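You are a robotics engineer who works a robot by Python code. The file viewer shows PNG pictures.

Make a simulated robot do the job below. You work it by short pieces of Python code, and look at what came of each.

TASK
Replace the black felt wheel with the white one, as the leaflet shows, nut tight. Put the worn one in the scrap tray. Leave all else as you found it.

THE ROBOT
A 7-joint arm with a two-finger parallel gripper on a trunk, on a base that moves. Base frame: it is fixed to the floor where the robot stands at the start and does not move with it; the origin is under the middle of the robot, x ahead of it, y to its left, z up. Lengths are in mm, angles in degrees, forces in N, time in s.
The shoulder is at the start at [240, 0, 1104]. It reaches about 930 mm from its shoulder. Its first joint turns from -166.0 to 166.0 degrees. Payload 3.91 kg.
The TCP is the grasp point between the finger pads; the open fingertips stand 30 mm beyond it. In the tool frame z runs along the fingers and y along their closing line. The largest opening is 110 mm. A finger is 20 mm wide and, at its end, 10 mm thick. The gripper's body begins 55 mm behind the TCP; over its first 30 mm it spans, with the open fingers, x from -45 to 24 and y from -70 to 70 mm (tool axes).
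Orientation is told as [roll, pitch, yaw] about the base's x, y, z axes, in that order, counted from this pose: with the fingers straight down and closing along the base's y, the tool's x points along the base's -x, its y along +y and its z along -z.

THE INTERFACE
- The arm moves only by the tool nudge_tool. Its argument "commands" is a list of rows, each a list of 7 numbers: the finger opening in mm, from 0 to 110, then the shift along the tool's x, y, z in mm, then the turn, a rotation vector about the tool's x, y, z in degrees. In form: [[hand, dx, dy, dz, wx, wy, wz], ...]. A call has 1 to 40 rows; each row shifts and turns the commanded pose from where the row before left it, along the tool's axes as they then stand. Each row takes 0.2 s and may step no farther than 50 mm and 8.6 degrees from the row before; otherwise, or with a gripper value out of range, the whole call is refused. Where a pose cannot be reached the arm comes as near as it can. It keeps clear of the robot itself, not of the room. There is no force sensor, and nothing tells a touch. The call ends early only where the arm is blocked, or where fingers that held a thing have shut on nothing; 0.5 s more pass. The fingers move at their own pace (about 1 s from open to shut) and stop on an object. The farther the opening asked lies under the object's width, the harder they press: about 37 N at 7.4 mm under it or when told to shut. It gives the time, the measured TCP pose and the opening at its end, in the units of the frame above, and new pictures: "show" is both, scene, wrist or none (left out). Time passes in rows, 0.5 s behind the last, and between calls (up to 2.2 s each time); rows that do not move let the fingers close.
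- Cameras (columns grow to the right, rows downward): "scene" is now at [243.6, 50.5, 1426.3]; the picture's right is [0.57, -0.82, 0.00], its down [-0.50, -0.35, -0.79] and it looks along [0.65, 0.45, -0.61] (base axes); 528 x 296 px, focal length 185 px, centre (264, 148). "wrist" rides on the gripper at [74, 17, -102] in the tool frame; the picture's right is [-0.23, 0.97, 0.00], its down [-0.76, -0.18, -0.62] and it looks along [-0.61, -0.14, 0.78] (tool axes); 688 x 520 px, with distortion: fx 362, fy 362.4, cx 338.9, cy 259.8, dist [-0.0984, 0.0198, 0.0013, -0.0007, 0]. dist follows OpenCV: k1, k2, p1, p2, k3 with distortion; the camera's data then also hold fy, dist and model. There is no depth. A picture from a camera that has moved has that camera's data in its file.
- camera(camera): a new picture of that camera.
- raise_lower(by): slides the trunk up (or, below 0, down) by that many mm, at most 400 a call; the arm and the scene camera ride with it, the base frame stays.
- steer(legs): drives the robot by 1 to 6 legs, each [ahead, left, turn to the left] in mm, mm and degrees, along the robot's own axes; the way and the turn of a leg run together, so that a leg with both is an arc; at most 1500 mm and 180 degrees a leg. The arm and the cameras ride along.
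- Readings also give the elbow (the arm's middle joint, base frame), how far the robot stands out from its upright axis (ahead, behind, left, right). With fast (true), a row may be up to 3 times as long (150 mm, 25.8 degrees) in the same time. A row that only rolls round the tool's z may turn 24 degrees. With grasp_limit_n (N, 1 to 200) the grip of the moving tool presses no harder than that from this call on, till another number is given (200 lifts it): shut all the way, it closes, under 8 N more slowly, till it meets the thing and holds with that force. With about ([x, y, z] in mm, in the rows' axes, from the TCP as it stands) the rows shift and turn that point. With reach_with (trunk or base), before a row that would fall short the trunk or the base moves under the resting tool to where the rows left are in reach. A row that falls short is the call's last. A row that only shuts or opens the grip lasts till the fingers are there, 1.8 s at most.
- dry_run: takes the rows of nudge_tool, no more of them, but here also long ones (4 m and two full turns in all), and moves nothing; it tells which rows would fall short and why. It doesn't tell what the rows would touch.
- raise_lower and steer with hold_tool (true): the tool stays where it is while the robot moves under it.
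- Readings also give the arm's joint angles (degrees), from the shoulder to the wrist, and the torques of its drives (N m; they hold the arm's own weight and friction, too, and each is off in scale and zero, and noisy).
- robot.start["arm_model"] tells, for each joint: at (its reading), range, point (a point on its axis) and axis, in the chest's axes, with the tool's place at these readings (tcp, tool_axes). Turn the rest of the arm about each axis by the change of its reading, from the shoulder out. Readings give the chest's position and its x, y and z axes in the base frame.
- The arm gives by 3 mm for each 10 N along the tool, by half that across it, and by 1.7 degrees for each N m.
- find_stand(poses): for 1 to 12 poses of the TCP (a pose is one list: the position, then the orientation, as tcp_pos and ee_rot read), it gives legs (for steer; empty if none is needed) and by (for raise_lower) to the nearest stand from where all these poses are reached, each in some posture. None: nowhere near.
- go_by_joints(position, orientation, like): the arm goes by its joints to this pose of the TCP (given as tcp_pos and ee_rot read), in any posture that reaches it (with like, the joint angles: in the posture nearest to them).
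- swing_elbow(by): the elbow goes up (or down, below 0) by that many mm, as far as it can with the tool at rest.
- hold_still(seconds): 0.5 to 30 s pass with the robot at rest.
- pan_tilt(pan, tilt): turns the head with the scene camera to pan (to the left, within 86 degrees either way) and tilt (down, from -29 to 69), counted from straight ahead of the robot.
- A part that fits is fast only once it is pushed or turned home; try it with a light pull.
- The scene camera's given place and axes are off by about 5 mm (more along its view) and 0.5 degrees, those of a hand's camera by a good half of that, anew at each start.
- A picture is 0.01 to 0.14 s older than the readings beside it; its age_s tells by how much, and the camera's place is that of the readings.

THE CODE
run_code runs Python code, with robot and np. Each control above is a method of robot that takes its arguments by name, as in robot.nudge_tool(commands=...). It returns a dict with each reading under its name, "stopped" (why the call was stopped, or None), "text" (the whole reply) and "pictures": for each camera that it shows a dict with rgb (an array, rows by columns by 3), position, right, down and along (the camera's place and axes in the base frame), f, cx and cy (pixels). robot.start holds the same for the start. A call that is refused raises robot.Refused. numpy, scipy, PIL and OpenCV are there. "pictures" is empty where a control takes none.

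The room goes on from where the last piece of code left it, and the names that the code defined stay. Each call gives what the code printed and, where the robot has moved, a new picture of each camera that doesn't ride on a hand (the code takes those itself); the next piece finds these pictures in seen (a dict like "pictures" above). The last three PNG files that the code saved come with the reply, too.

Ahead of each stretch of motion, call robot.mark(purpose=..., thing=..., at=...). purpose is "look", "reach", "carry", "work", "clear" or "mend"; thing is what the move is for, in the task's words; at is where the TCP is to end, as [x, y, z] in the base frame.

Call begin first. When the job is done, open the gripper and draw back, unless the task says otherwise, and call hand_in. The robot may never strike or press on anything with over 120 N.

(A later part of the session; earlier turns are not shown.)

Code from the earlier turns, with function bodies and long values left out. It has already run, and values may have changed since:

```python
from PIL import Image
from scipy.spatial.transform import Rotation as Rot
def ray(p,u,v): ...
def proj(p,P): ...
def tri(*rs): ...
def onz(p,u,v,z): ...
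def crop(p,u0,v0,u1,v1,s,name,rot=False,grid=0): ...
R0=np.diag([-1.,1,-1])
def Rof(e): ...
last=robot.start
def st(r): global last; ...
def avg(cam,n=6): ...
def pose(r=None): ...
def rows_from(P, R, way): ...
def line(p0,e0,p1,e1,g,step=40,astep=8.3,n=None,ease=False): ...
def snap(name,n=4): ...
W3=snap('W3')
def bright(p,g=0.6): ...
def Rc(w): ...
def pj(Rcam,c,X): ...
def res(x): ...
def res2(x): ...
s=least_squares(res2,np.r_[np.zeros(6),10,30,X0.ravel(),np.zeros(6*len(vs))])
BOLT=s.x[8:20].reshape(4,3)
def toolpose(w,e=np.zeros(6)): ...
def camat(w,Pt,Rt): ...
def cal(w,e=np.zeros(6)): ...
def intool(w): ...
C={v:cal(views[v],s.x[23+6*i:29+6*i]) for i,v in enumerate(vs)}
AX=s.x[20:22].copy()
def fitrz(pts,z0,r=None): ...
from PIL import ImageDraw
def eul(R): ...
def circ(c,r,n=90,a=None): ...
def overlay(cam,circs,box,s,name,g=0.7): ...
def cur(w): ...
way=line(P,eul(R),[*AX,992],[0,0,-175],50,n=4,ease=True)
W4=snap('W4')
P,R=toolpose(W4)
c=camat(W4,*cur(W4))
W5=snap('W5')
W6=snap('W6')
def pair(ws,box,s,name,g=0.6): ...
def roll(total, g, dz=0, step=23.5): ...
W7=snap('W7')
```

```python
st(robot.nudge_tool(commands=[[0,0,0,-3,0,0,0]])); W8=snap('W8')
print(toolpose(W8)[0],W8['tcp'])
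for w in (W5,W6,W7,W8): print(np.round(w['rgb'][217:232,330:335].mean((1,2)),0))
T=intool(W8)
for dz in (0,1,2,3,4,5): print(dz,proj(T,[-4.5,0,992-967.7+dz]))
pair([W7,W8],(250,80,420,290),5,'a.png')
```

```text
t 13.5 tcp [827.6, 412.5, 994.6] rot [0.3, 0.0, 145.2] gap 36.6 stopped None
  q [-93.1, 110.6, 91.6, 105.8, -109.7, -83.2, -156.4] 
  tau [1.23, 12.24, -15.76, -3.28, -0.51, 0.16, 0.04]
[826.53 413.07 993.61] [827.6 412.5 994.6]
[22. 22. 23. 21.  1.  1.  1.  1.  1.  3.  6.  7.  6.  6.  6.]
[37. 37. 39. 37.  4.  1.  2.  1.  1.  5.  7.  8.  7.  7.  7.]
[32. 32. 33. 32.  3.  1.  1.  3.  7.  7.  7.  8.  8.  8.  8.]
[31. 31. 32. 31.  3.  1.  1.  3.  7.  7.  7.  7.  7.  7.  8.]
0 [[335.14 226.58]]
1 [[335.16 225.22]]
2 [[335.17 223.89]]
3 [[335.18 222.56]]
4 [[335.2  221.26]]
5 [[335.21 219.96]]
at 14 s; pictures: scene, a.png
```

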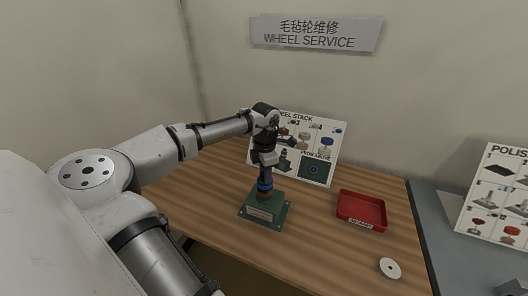

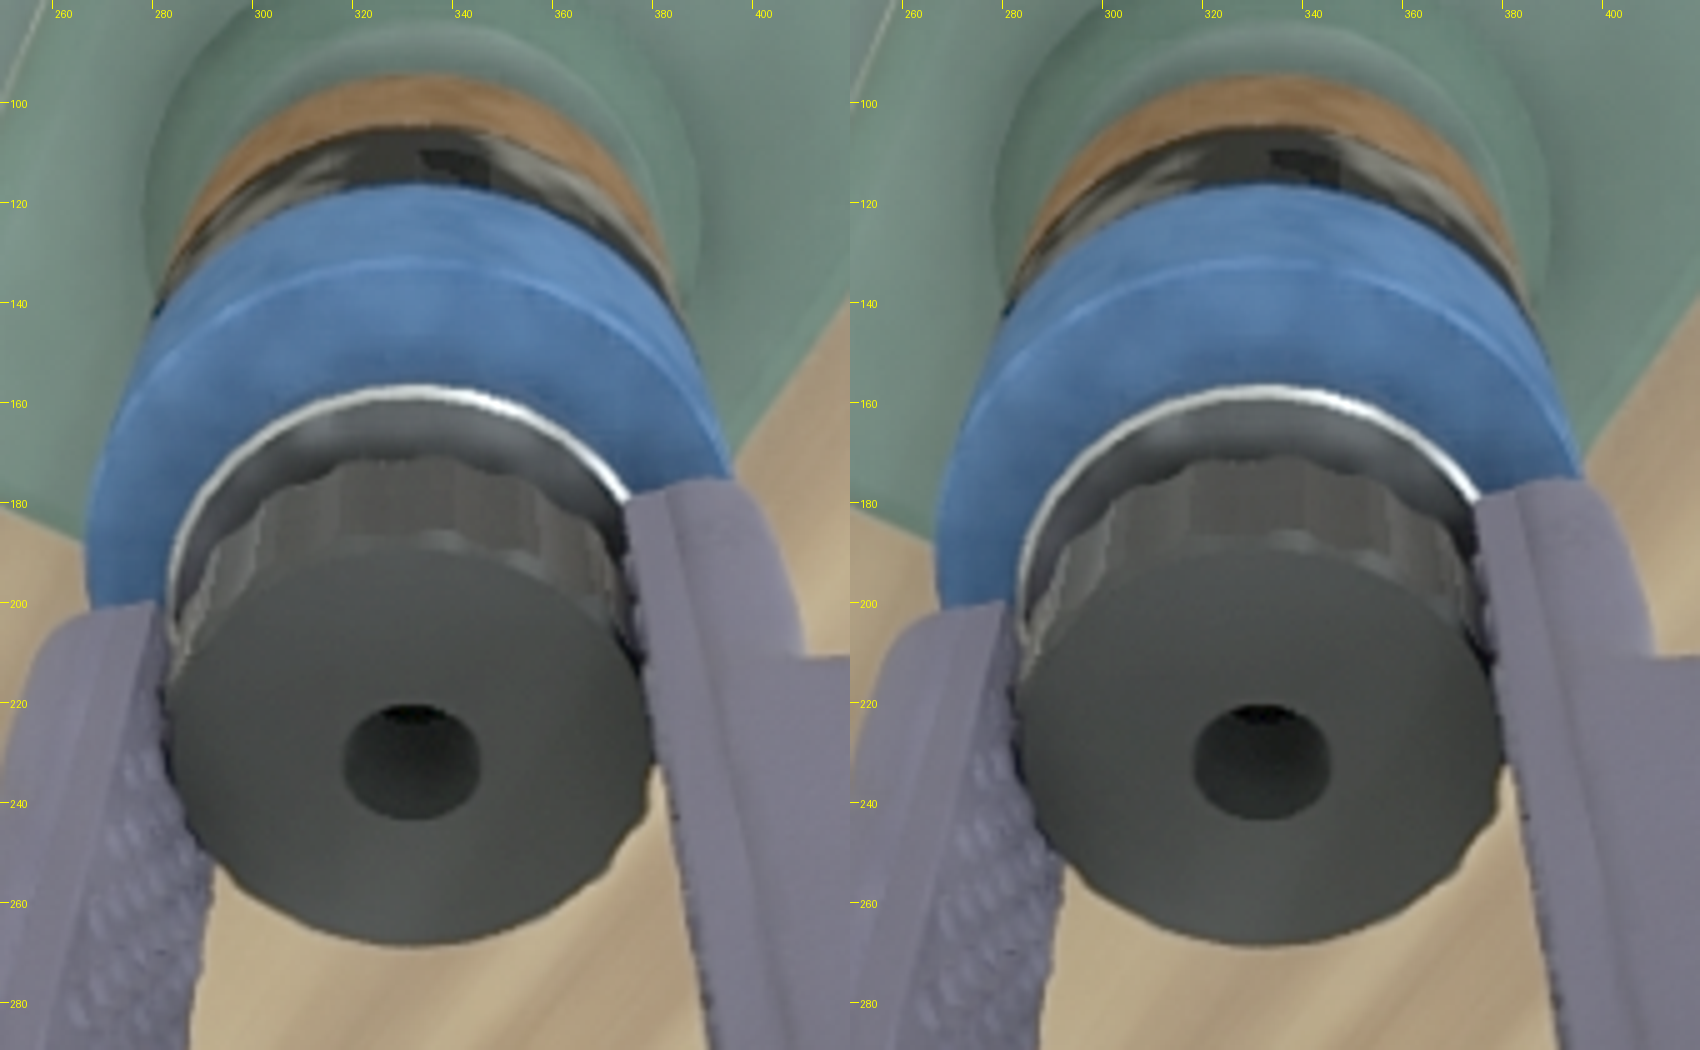

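```python
am=robot.start['arm_model']
def fk(r):
    q=np.array(r['joint angles'])-np.array(am['at']); Rm=np.eye(3); t=np.zeros(3); ax=[];pt=[]
    for i in range(7):
        a=np.array(am['axis'][i]);a=a/np.linalg.norm(a);p_=np.array(am['point'][i])
        ax.append(Rm@a);pt.append(Rm@p_+t)
        Ri=Rot.from_rotvec(a*q[i],degrees=True).as_matrix()
        t=t+Rm@(p_-Ri@p_);Rm=Rm@Ri
    tcp=Rm@np.array(am['tcp'])+t
    J=np.array([np.r_[np.cross(a,tcp-p_)/1000,a] for a,p_ in zip(ax,pt)]).T
    return np.array(r['chest axes']).T@tcp+np.array(r['chest position']),J
def wrench(r,r0):
    J=fk(r)[1]; dt=np.array(r['joint torques'])-np.array(r0['joint torques'])
    wt=np.array([.2,.2,.2,.2,1,1,1.])
    return np.linalg.lstsq(J.T*wt[:,None],dt*wt,rcond=None)[0]
robot.mark(purpose='work',thing='nut (wind the wrist back for the next stroke)',at=[827.1,413.7,993.4])
st(robot.nudge_tool(commands=[[50,0,0,3.3,0,0,0],[50,0,0,0,0,0,0],[50,0,0,0,0,0,0]]+roll(320,50))); W9=snap('W9'); r9=last
print(toolpose(W9)[0],W9['tcp'],fk(last)[0])
pair([W4,W9],(250,80,420,290),5,'a.png')
```

```text
t 17.3 tcp [827.3, 412.2, 994.3] rot [0.1, -0.3, -174.9] gap 49.8 stopped None
  q [-91.5, 93.7, 78.9, 105.7, -96.8, -99.9, 159.8] 
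  tau [-0.33, 11.26, -11.88, -1.46, -0.06, -0.24, 0.11]
[826.13 412.85 993.23] [827.3 412.2 994.3] [825.43 412.81 993.26]
at 17 s; pictures: scene, a.png
```

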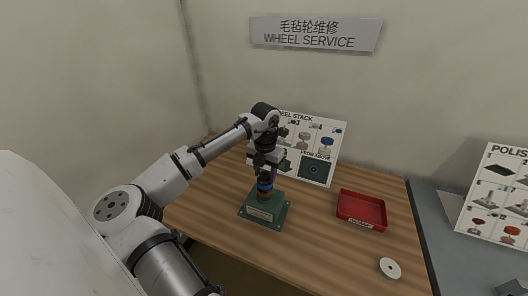

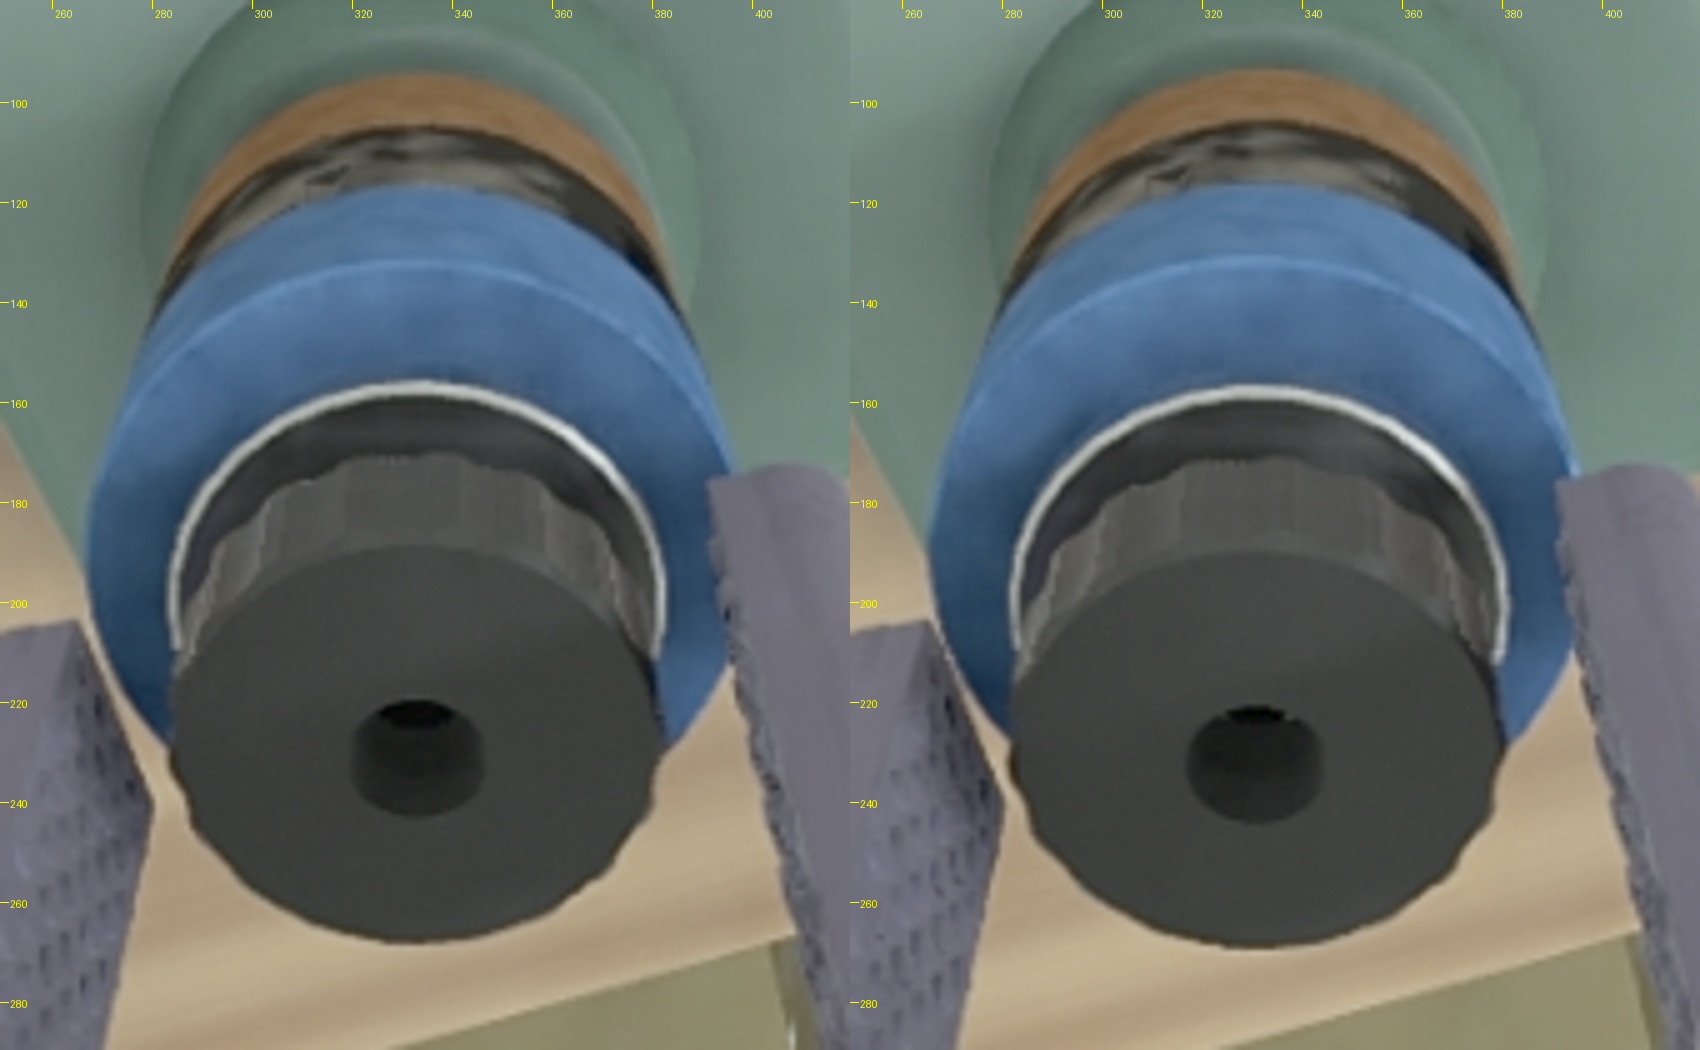

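```python
robot.mark(purpose='work',thing='nut (unscrew)',at=[827.1,413.7,995])
st(robot.nudge_tool(commands=[[0,0,0,0,0,0,0]]+roll(-320,0,-4.0))); W10=snap('W10')
print(toolpose(W10)[0],W10['tcp'],fk(last)[0], wrench(last,r9))
pair([W7,W10],(250,80,420,290),5,'a.png')
```

```text
t 21.2 tcp [826.9, 412.6, 994.4] rot [0.1, -0.1, 145.3] gap 37.0 stopped None
  q [-93.1, 108.8, 90.0, 105.7, -108.3, -85.1, -157.0] 
  tau [0.92, 12.51, -15.83, -3.49, -0.48, 0.35, 0.07]
[827.6  414.17 994.34] [826.9 412.6 994.4] [825.49 413.26 994.46] [ 6.27  1.61  8.82 -0.88  0.77  0.03]
at 21 s; pictures: scene, a.png
```

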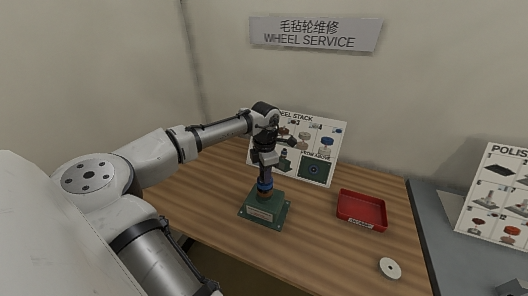

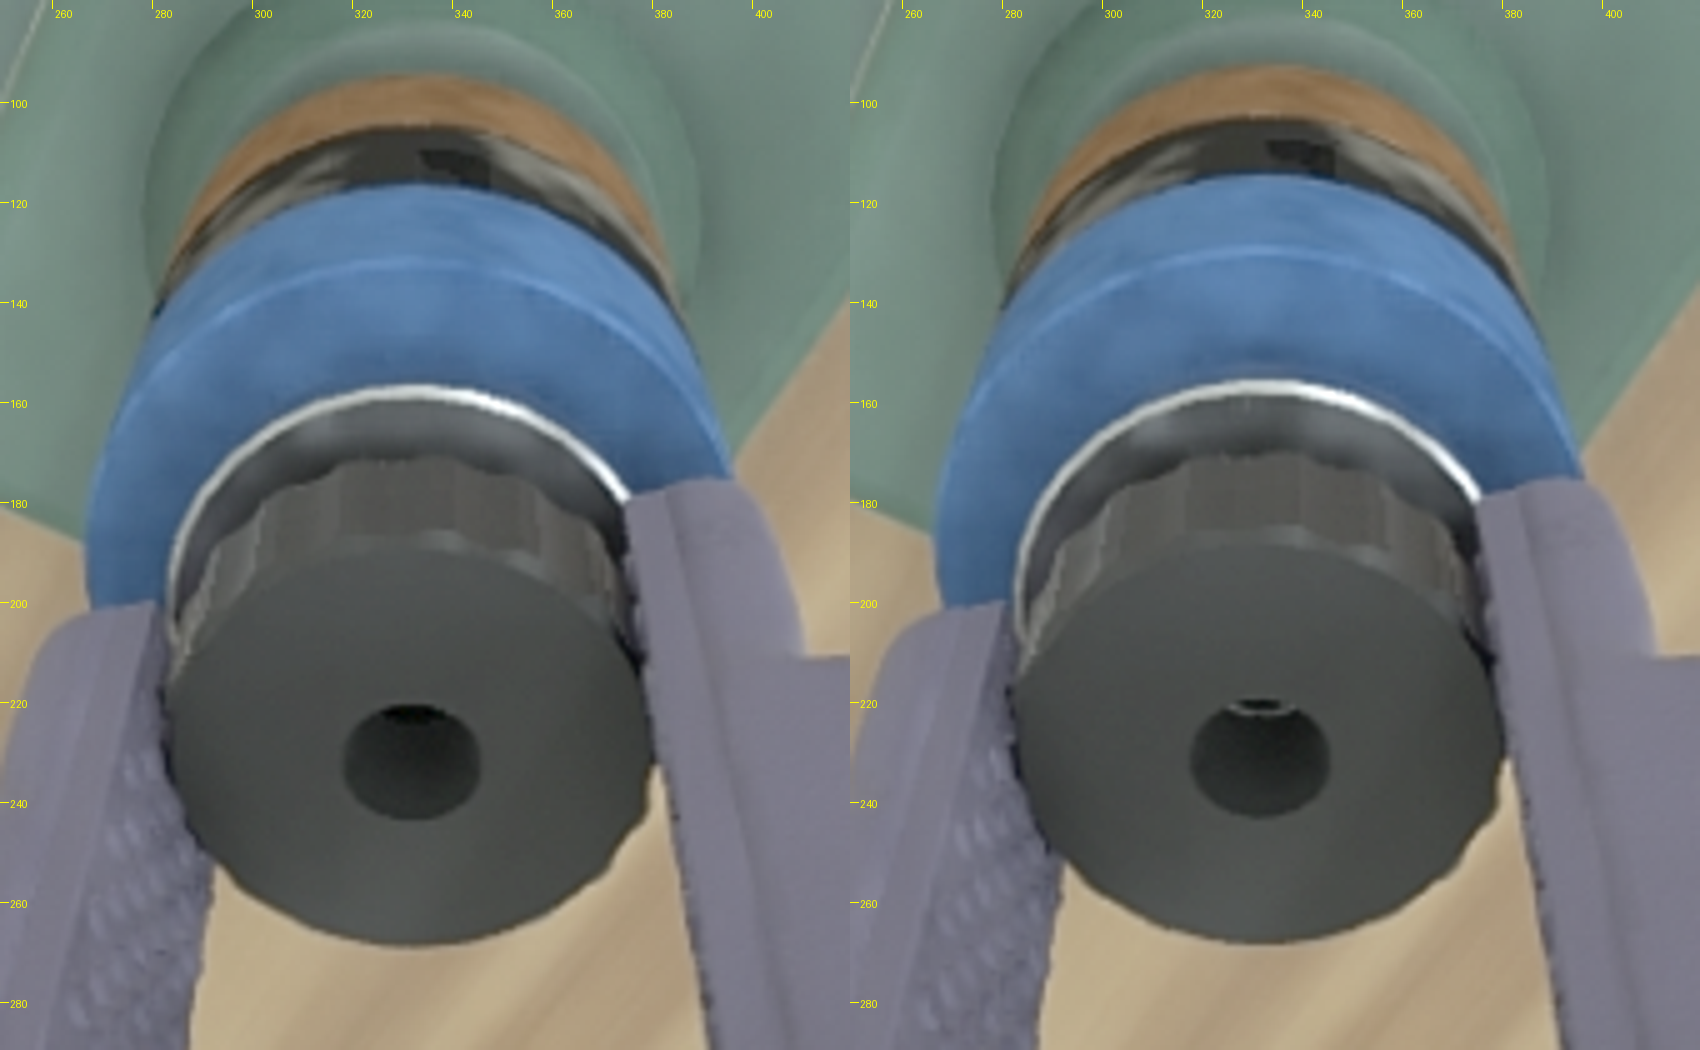

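```python
robot.mark(purpose='work',thing='nut (unscrew)',at=[827.1,413.7,996])
st(robot.nudge_tool(commands=[[50,0,0,2.8,0,0,0],[50,0,0,0,0,0,0],[50,0,0,0,0,0,0]]+roll(320,50))); W11=snap('W11'); r11=last
print(toolpose(W11)[0],W11['tcp'],fk(last)[0])
st(robot.nudge_tool(commands=[[0,0,0,0,0,0,0]]+roll(-320,0,-4.0))); W12=snap('W12')
print(toolpose(W12)[0],W12['tcp'],fk(last)[0], wrench(last,r11))
pair([W11,W12],(250,80,420,290),5,'a.png')
```

```text
t 25.1 tcp [827.3, 412.1, 994.3] rot [0.1, 0.0, -174.9] gap 50.0 stopped None
  q [-91.4, 92.8, 78.2, 105.7, -96.2, -100.5, 159.8] 
  tau [0.27, 11.93, -12.1, -1.43, -0.15, -0.21, 0.07]
[827.02 413.53 994.17] [827.3 412.1 994.3] [827.73 412.29 993.56]
t 29.1 tcp [828.3, 413.3, 995.5] rot [0.1, 0.1, 145.1] gap 37.0 stopped None
  q [-93.2, 109.0, 89.8, 105.7, -108.5, -85.1, -156.7] 
  tau [0.29, 12.5, -14.19, -4.06, -0.03, 0.03, -0.02]
[827.23 413.65 996.65] [828.3 413.3 995.5] [827.83 412.74 996.23] [ 6.08  4.61  5.36 -0.89  0.97  0.08]
at 29 s; pictures: scene, a.png
```

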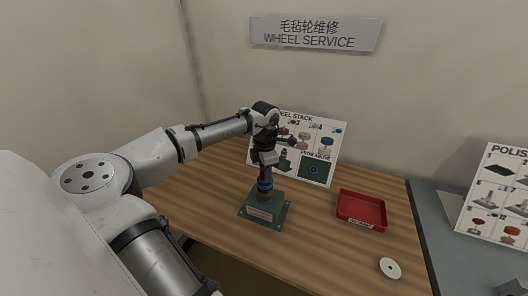

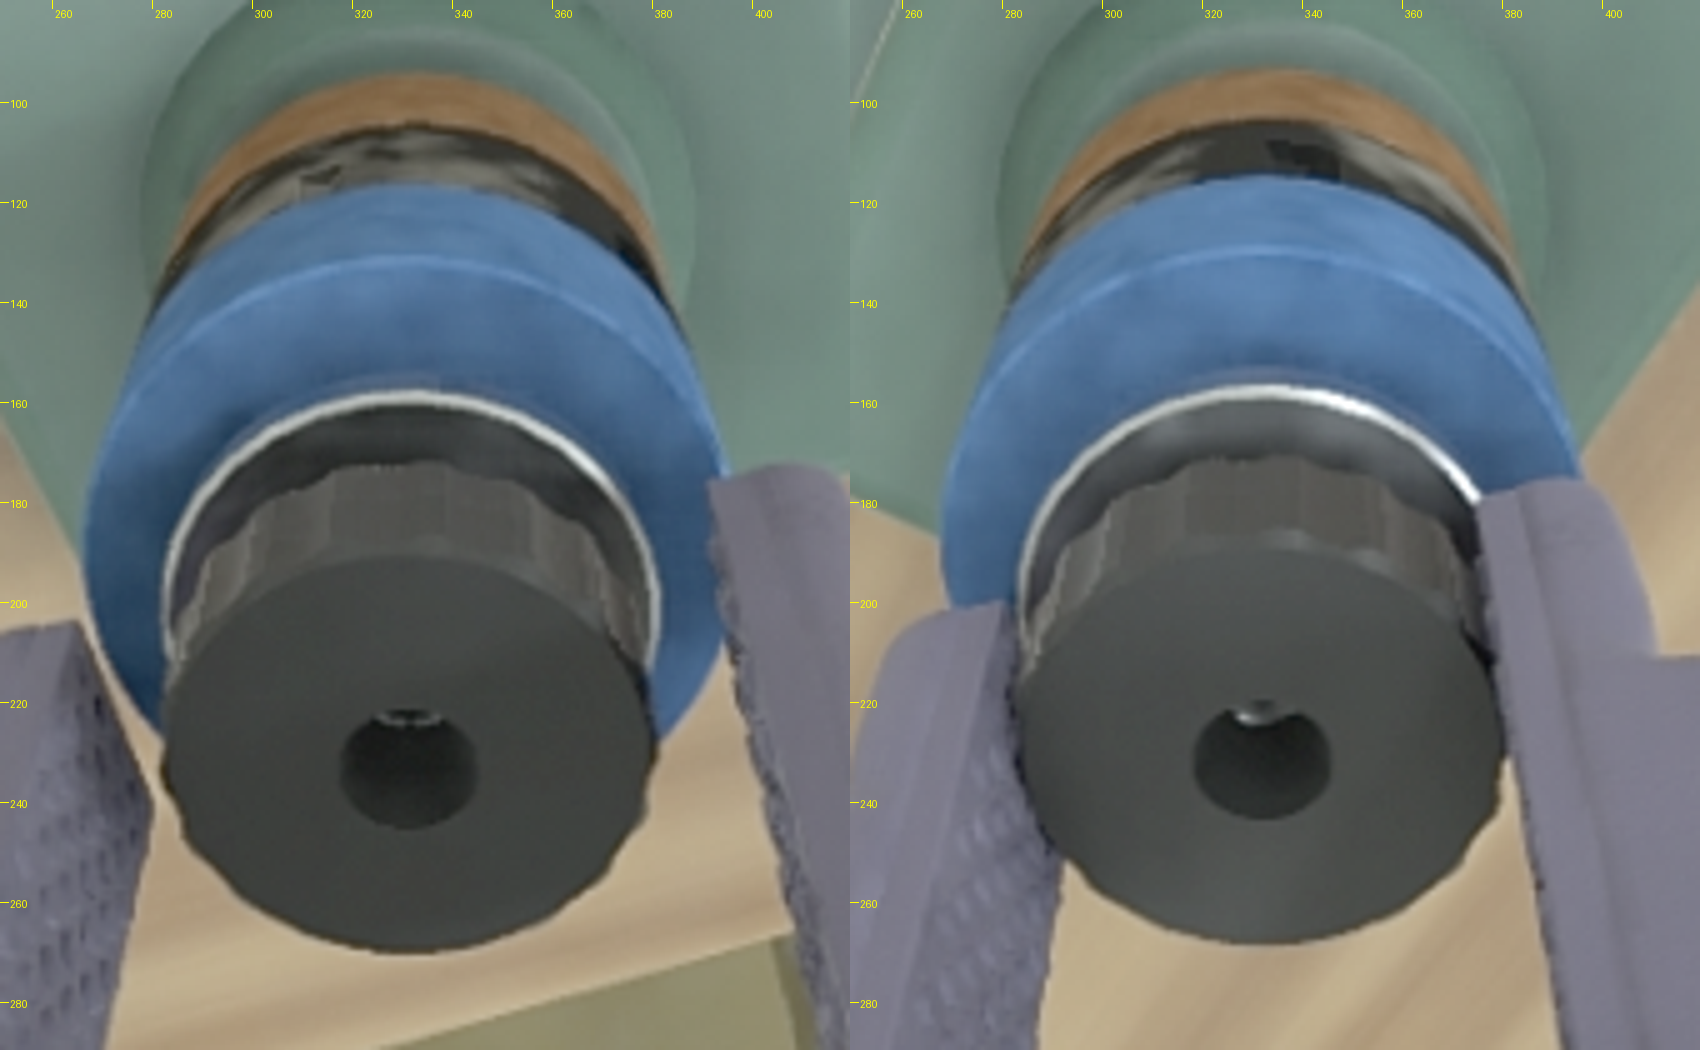

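```python
base7={'joint torques':[0.74,10.82,-11.68,-2.29,-0.62,0.22,0.02]}
zc=998.4; total=960; log=[]
robot.mark(purpose='work',thing='nut (unscrew)',at=[827.1,413.7,998])
def stroke_off():
    global zc,total
    st(robot.nudge_tool(commands=[[50,0,0,2.65,0,0,0],[50,0,0,0,0,0,0],[50,0,0,0,0,0,0]]+roll(320,50))); wa=snap('tmp')
    st(robot.nudge_tool(commands=[[0,0,0,0,0,0,0]]+roll(-320,0,-4.0))); wb=snap('tmp')
    zc+=1.35; total+=320
    z=np.mean([toolpose(wb)[0][2],wb['tcp'][2],fk(last)[0][2]]); f=wrench(last,base7)
    print('total',total,'zc',zc,'z',z,'f',f); pair([wa,wb],(250,80,420,290),5,'a.png'); return wb,z,f
W13,z,f=stroke_off()
```

```text
t 33.1 tcp [828.1, 412.8, 995.2] rot [0.3, -0.2, -174.8] gap 50.2 stopped None
  q [-91.3, 92.7, 77.8, 105.5, -96.4, -101.1, 159.7] 
  tau [-0.11, 11.89, -11.65, -0.9, -0.15, -0.12, 0.05]
t 37.0 tcp [826.3, 413.8, 996.9] rot [0.0, -0.1, 145.2] gap 37.2 stopped None
  q [-93.1, 109.6, 90.2, 105.6, -108.9, -84.8, -156.6] 
  tau [1.42, 12.37, -15.86, -4.39, -0.37, 0.24, 0.04]
total 1280 zc 999.75 z 997.1513928087592 f [ 4.92  2.21  9.43 -0.26  0.9  -0.03]
at 37 s; pictures: scene, a.png
```

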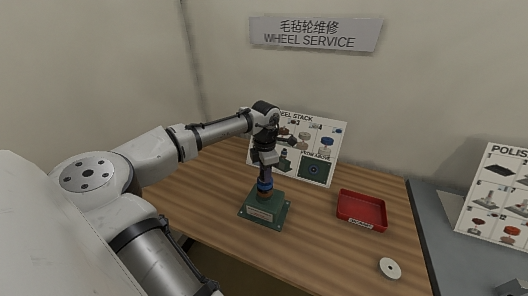

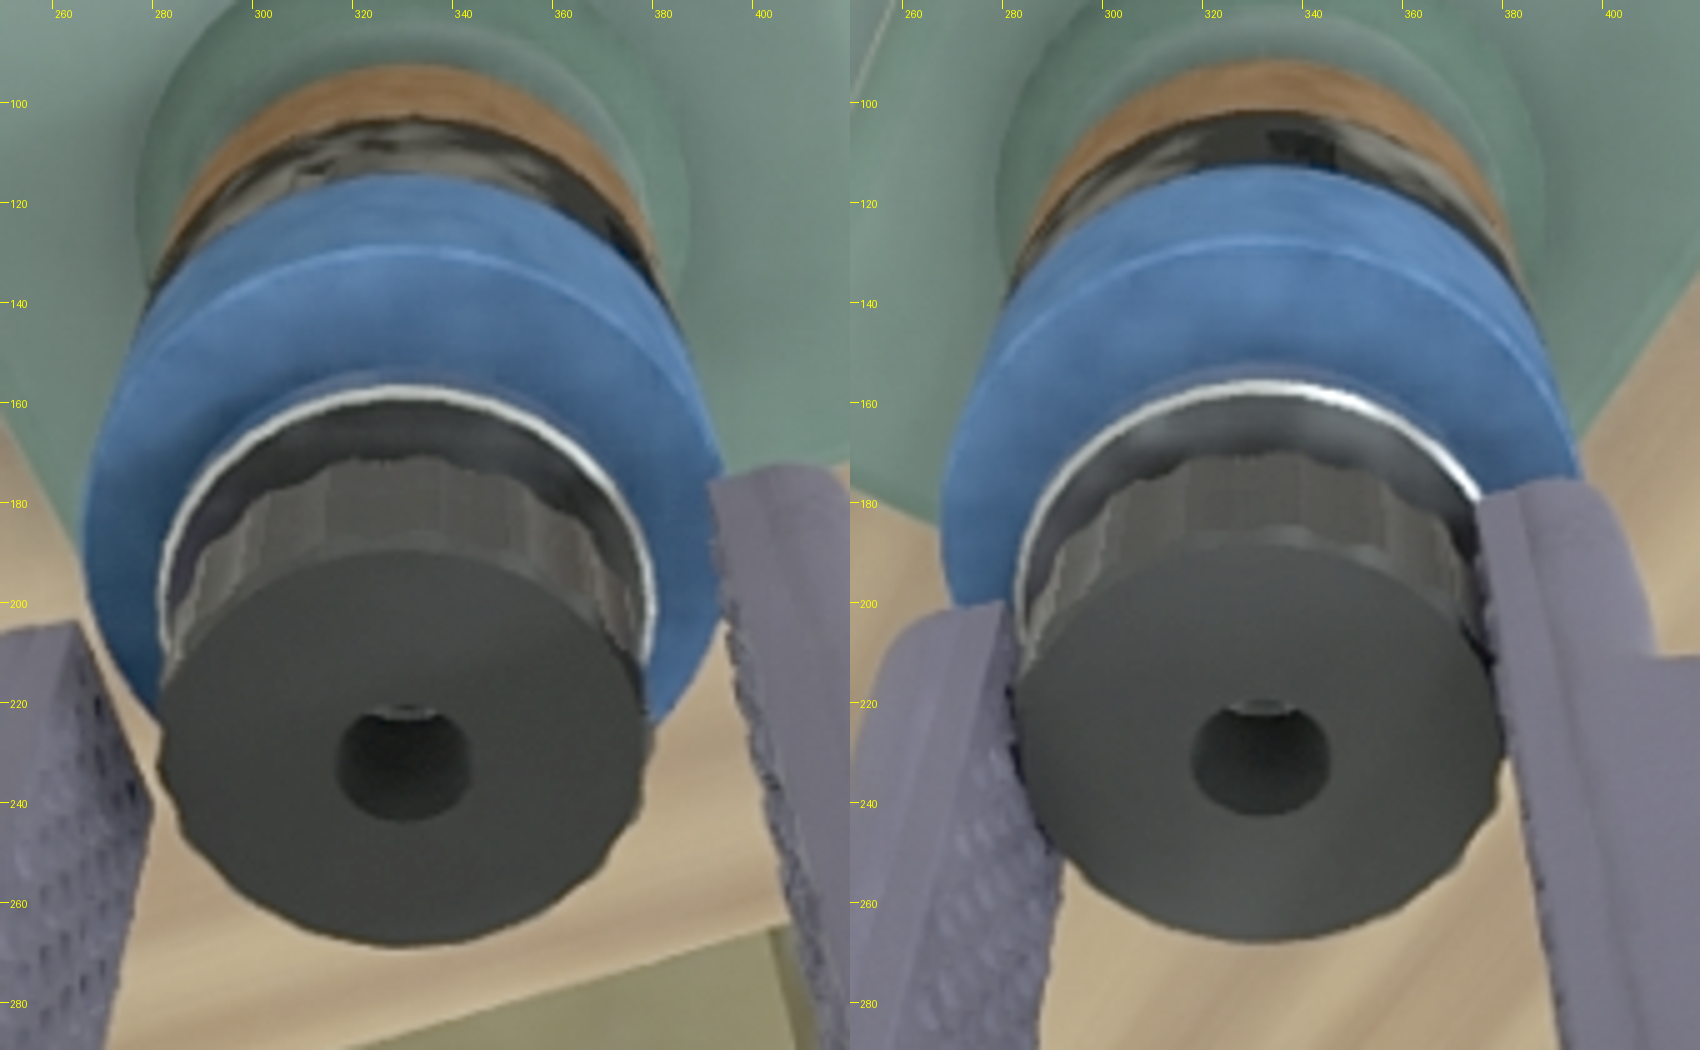

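```python
def stroke_off(dx=0,dy=0):
    global zc,total
    rows=[[50,0,0,2.65,0,0,0],[50,0,0,0,0,0,0],[50,0,0,0,0,0,0]]+roll(320,50)
    rows[0][1]=dx; rows[0][2]=dy
    st(robot.nudge_tool(commands=rows)); wa=snap('tmp')
    st(robot.nudge_tool(commands=[[0,0,0,0,0,0,0]]+roll(-320,0,-4.0))); wb=snap('tmp')
    zc+=1.35; total+=320
    z=np.mean([toolpose(wb)[0][2],wb['tcp'][2],fk(last)[0][2]]); f=wrench(last,base7)
    print('total',total,'zc',zc,'z',z,'f',f); pair([wa,wb],(250,80,420,290),5,'a%d.png'%total); return wb,z,f
for i in range(3):
    W13,z,f=stroke_off(*((-0.3,-0.4) if i==0 else (0,0)))
    if zc-z<1.6 or f[2]<5 or last['stopped']: break
```

```text
t 41.0 tcp [826.9, 412.5, 996.6] rot [0.2, -0.1, -174.9] gap 49.9 stopped None
  q [-91.3, 93.1, 77.7, 105.6, -96.6, -100.9, 159.8] 
  tau [-0.58, 11.13, -11.63, -1.27, -0.16, -0.13, 0.09]
t 44.9 tcp [827.2, 412.1, 997.2] rot [0.2, 0.1, 145.4] gap 36.5 stopped None
  q [-93.3, 110.8, 90.8, 105.6, -110.1, -83.8, -156.3] 
  tau [0.09, 12.95, -15.46, -5.15, 0.06, 0.19, 0.01]
total 1600 zc 1001.1 z 998.2520676672128 f [ 3.18  4.27  9.71 -0.22  0.52 -0.  ]
t 48.9 tcp [826.7, 412.4, 999.5] rot [0.3, 0.0, -174.8] gap 50.7 stopped None
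  q [-91.3, 92.7, 77.3, 105.6, -96.3, -101.3, 159.7] 
  tau [-0.38, 11.75, -11.81, -1.09, -0.05, -0.1, 0.03]
t 52.9 tcp [828.7, 413.7, 1002.3] rot [0.1, 0.2, 145.5] gap 35.9 stopped None
  q [-93.2, 111.0, 90.5, 105.2, -110.4, -84.1, -156.4] 
  tau [-0.53, 11.04, -11.76, -3.75, -0.04, -0.07, 0.07]
total 1920 zc 1002.45 z 1002.6645142319861 f [ 0.65  4.05  1.3  -0.22  0.3  -0.06]
at 53 s; pictures: scene, a1600.png, a1920.png
```

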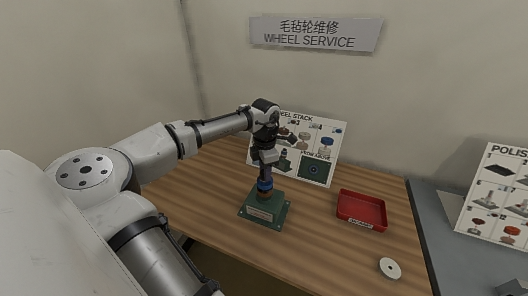

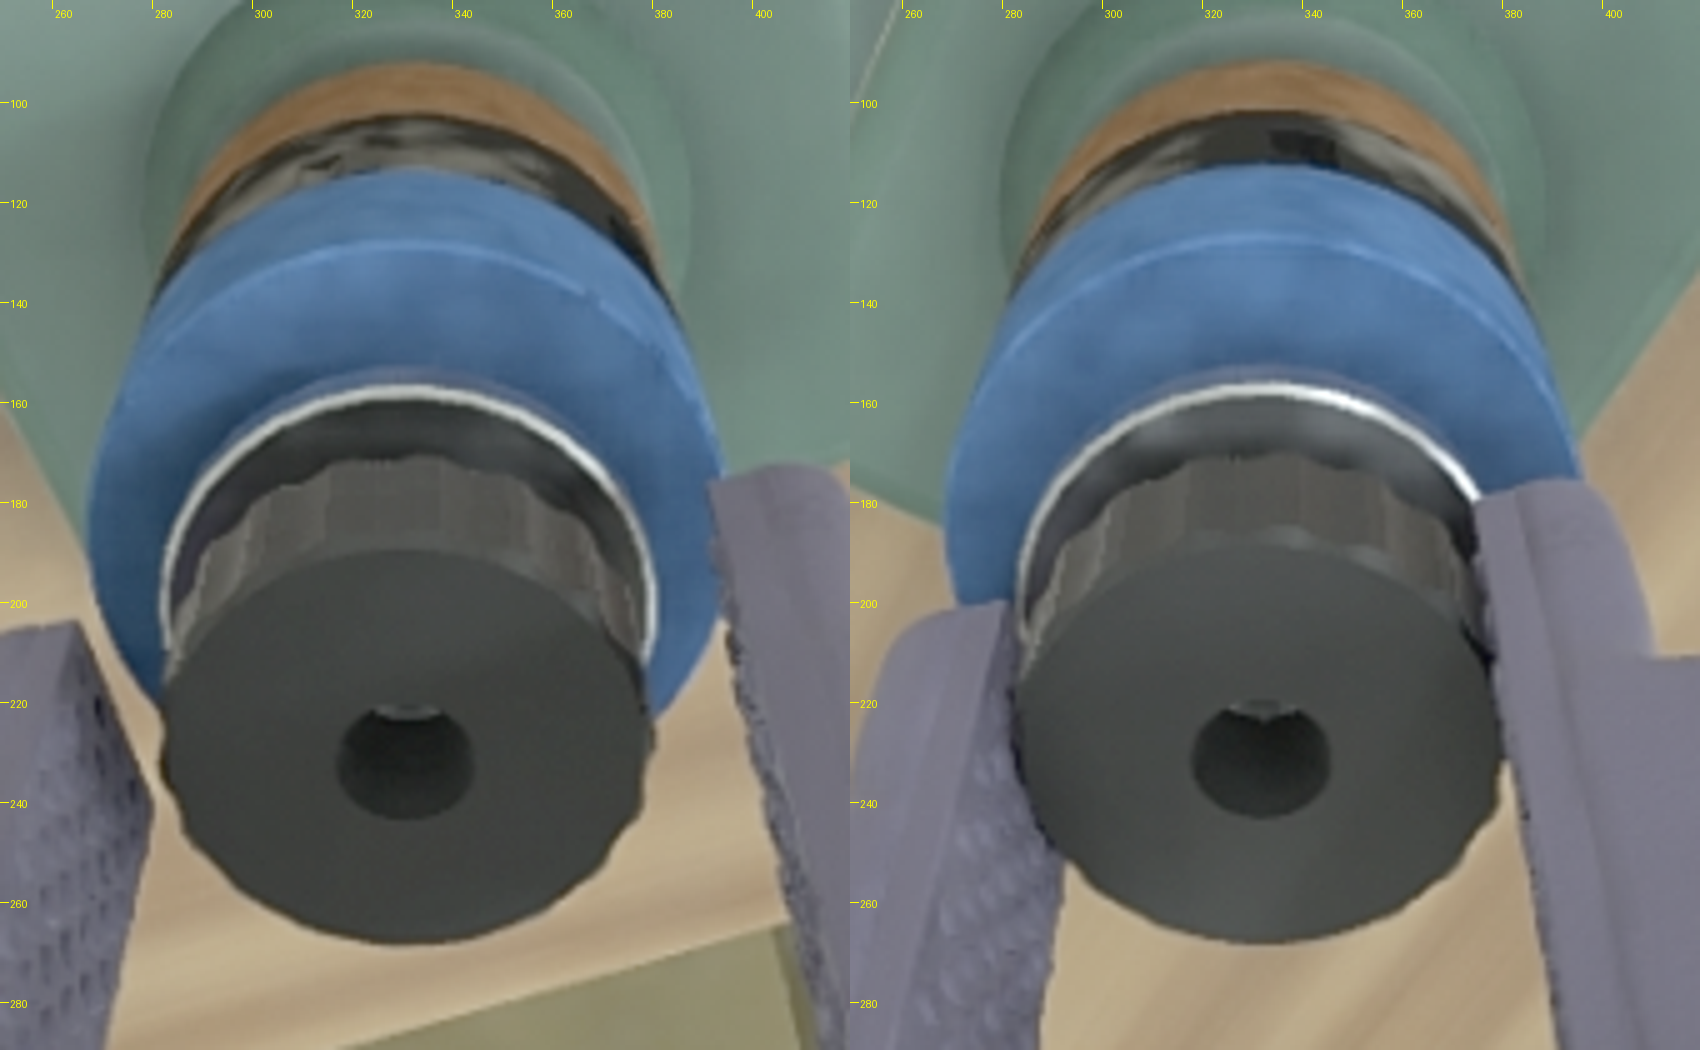

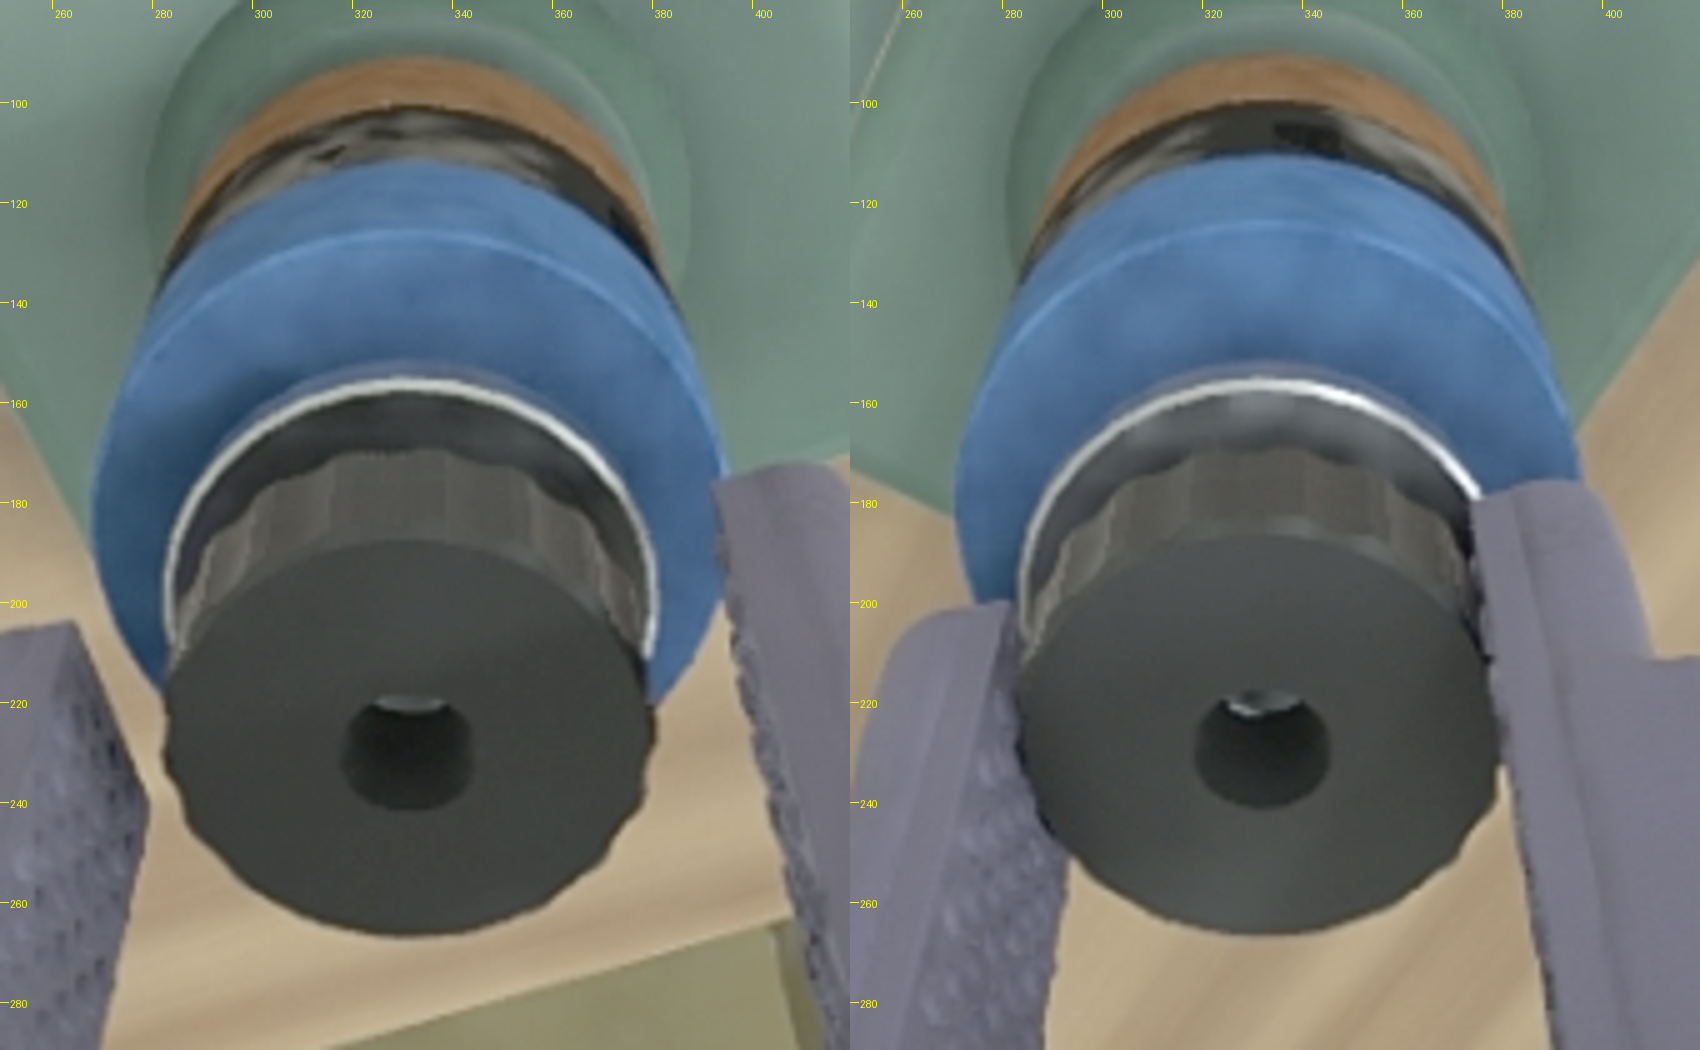

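```python
def est(w,r=None):
    P,R=cur(w); return (2*P+fk(r or last)[0])/3,R
def path(pts,yaws,g,step=38,astep=8.2,rad=25,ease_in=True,ease_out=True):
    # polyline with rounded corners, smooth speed; pts[0] is the start
    pts=[np.array(p_,float) for p_ in pts]; Q=[np.r_[p_,y] for p_,y in zip(pts,yaws)]
    dense=[Q[0]]
    for i in range(1,len(Q)-1):
        l0=np.linalg.norm(pts[i]-pts[i-1]);l1=np.linalg.norm(pts[i+1]-pts[i])
        rr=rad[i-1] if isinstance(rad,(list,tuple)) else rad
        a=Q[i]+(Q[i-1]-Q[i])*min(.5,rr/l0); b=Q[i]+(Q[i+1]-Q[i])*min(.5,rr/l1)
        dense+=[(1-t)**2*a+2*t*(1-t)*Q[i]+t*t*b for t in np.linspace(0,1,12)]
    dense=np.array(dense+[Q[-1]]); dd=np.diff(dense,axis=0)
    cost=np.r_[0,np.cumsum(np.maximum(np.linalg.norm(dd[:,:3],axis=1)/step,abs(dd[:,3])/astep)+1e-9)]
    n=1
    while True:
        v=np.ones(n); i=np.arange(n)
        if ease_in: v=np.minimum(v,0.25+0.25*i)
        if ease_out: v=np.minimum(v,0.2+0.3*(n-1-i))
        if v.sum()>=cost[-1]: break
        n+=1
    ss=np.cumsum(v)/v.sum()*cost[-1]
    X=np.stack([np.interp(ss,cost,dense[:,k]) for k in range(4)],1)
    return [(x[:3],[0,0,x[3]],g) for x in X]
NUT=np.array([790.,225.])
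robot.mark(purpose='carry',thing='nut',at=[790,225,823])
st(robot.nudge_tool(commands=[[0,0,0,-5,0,0,0]])); W14=snap('W14')
P,R=est(W14); print(P,eul(R),wrench(last,base7))
if P[2]>1006:
    way=path([P,[*P[:2],1040],[800,290,1030],[*NUT,940],[*NUT,862]],[145.4,145.4,120,95,90],0,rad=[14,50,40])
    for w_ in way: print(w_[0],w_[1][2])
    st(robot.nudge_tool(commands=rows_from(P,R,way))); W15=snap('W15'); print(est(W15)[0])
    Image.fromarray(W15['rgb']).resize((1376,1040),Image.LANCZOS).save('a.png')
```

```text
t 53.5 tcp [828.3, 412.7, 1006.8] rot [0.1, 0.2, 145.4] gap 35.9 stopped None
  q [-93.2, 111.3, 90.0, 105.1, -110.7, -84.6, -156.2] 
  tau [-0.03, 11.19, -11.52, -4.12, -0.12, -0.16, 0.08]
[ 827.53  412.94 1007.47] [  0.12   0.11 145.42] [ 3.3   4.86  1.63 -0.44  0.95 -0.06]
[ 827.53  412.94 1016.92] 145.4
[ 826.96  410.37 1035.25] 144.87034139771512
[ 821.01  383.82 1037.63] 139.38469020625945
[ 812.78  347.07 1034.64] 131.7913914746869
[ 804.92  311.13 1028.2 ] 123.88534956313033
[ 798.99  281.18 1011.37] 115.73265642749315
[795.03 257.71 985.29] 107.57996328771331
[791.92 237.49 954.47] 99.62249865000271
[790.2  226.29 918.61] 94.00936324689046
[790.   225.   888.45] 91.69529110473142
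[790.   225.   869.56] 90.48436888706613
[790. 225. 862.] 90.0
t 56.4 tcp [789.2, 222.9, 862.7] rot [0.3, 0.0, 90.0] gap 35.9 stopped None
  q [-83.2, 97.9, 100.0, 131.9, -89.5, -77.4, -137.8] 
  tau [0.03, 9.29, -10.52, -1.07, -0.13, -0.2, 0.14]
[788.85 224.72 862.25]
at 56 s; pictures: scene, a.png
```

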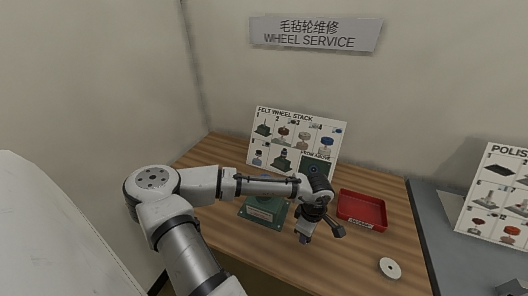

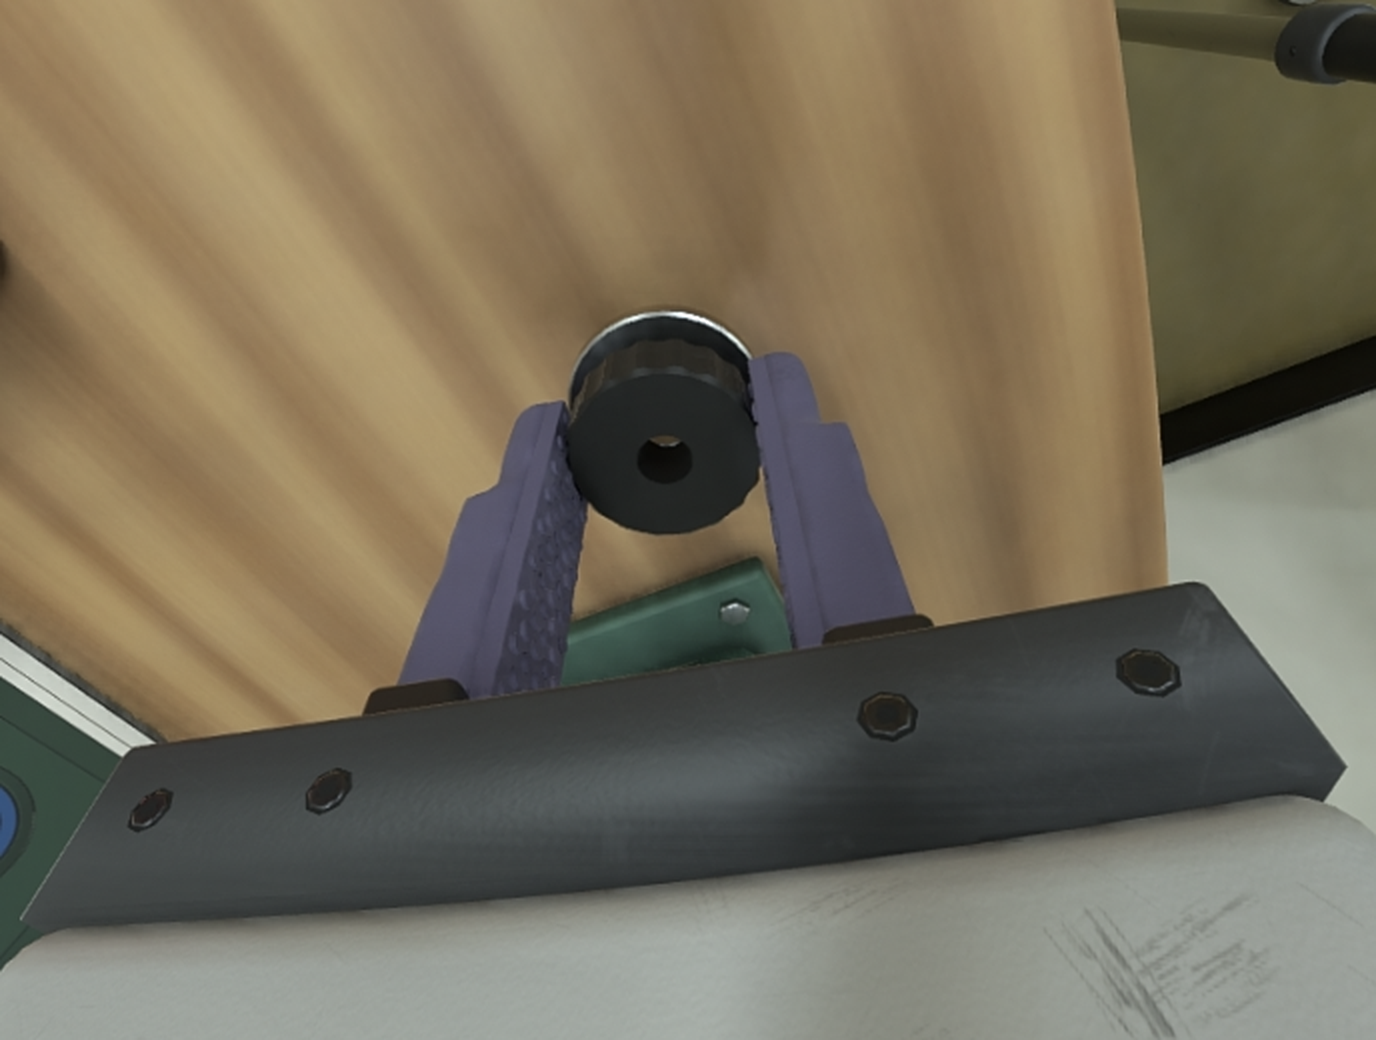

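```python
C['W15']=camat(W15,*est(W15))
print(proj(C['W15'],BOLT[0]))
ed={'W15':[(558.5,10),(571,115),(581.5,232),(584,285)],'W2':[(78,2),(186,145),(325,326)],'W3':[(12,309),(170,285),(255,273),(425,246),(505,235),(680,208.5)],'W1':[(2,97),(120,1)]}
for z in (770,775,780,785,790):
    out=[]
    for v,l in ed.items():
        out.append((v,[round(float(onz(C[v],*uv,z)[:2]@np.array([np.cos(np.radians(12.4)),np.sin(np.radians(12.4))])),1) for uv in l]))
    print(z,out)
crop(bright(W15),270,260,410,345,9,'a.png',grid=10)
```

```text
[[367.28 308.14]]
770 [('W15', [694.1, 694.0, 693.6, 693.8]), ('W2', [694.2, 695.0, 695.4]), ('W3', [693.5, 692.8, 691.2, 693.1, 691.4, 691.9]), ('W1', [697.4, 696.1])]
775 [('W15', [696.5, 696.4, 696.0, 696.2]), ('W2', [696.9, 697.8, 698.2]), ('W3', [697.4, 696.7, 695.0, 696.9, 695.3, 695.7]), ('W1', [698.4, 697.2])]
780 [('W15', [698.9, 698.8, 698.4, 698.6]), ('W2', [699.7, 700.5, 700.9]), ('W3', [701.2, 700.5, 698.9, 700.7, 699.1, 699.6]), ('W1', [699.5, 698.3])]
785 [('W15', [701.3, 701.2, 700.8, 701.0]), ('W2', [702.5, 703.3, 703.7]), ('W3', [705.0, 704.3, 702.8, 704.6, 703.0, 703.4]), ('W1', [700.6, 699.4])]
790 [('W15', [703.6, 703.6, 703.2, 703.4]), ('W2', [705.3, 706.0, 706.5]), ('W3', [708.8, 708.2, 706.6, 708.4, 706.8, 707.3]), ('W1', [701.7, 700.5])]
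at 56 s; pictures: a.png
```

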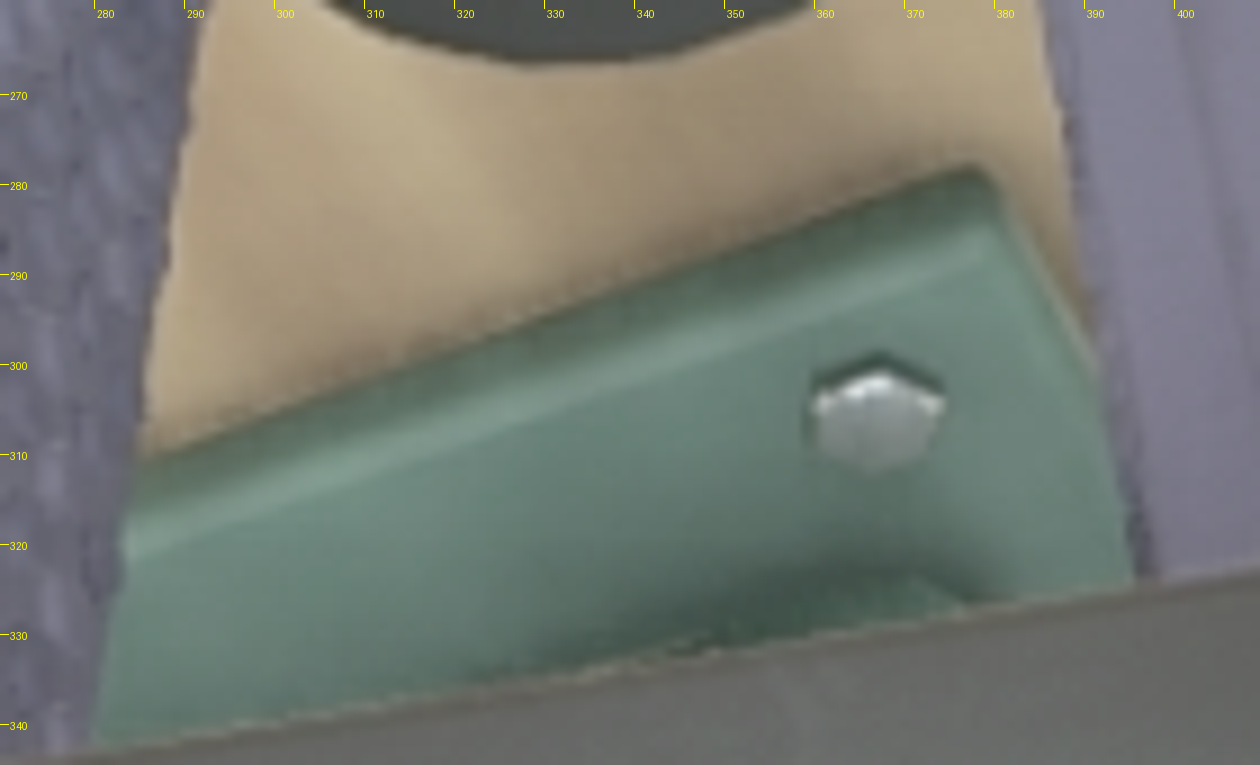

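```python
r15=last; P,R=est(W15)
way=line(P,eul(R),[*P[:2],820.5],[0,0,90],0,n=4,ease=True)
st(robot.nudge_tool(commands=rows_from(P,R,way))); W16=snap('W16'); print(est(W16)[0],wrench(last,r15))
pair([W15,W16],(250,80,420,290),5,'a.png')
```

```text
t 57.5 tcp [789.6, 223.4, 820.7] rot [-0.4, 0.1, 89.8] gap 35.9 stopped None
  q [-82.4, 94.3, 105.7, 131.0, -82.7, -75.0, -138.8] 
  tau [0.25, 9.26, -9.55, 0.25, 0.03, -0.13, 0.0]
[789.18 224.45 820.62] [-4.15 -2.14 -2.11  0.53 -1.05  0.14]
at 58 s; pictures: scene, a.png
```

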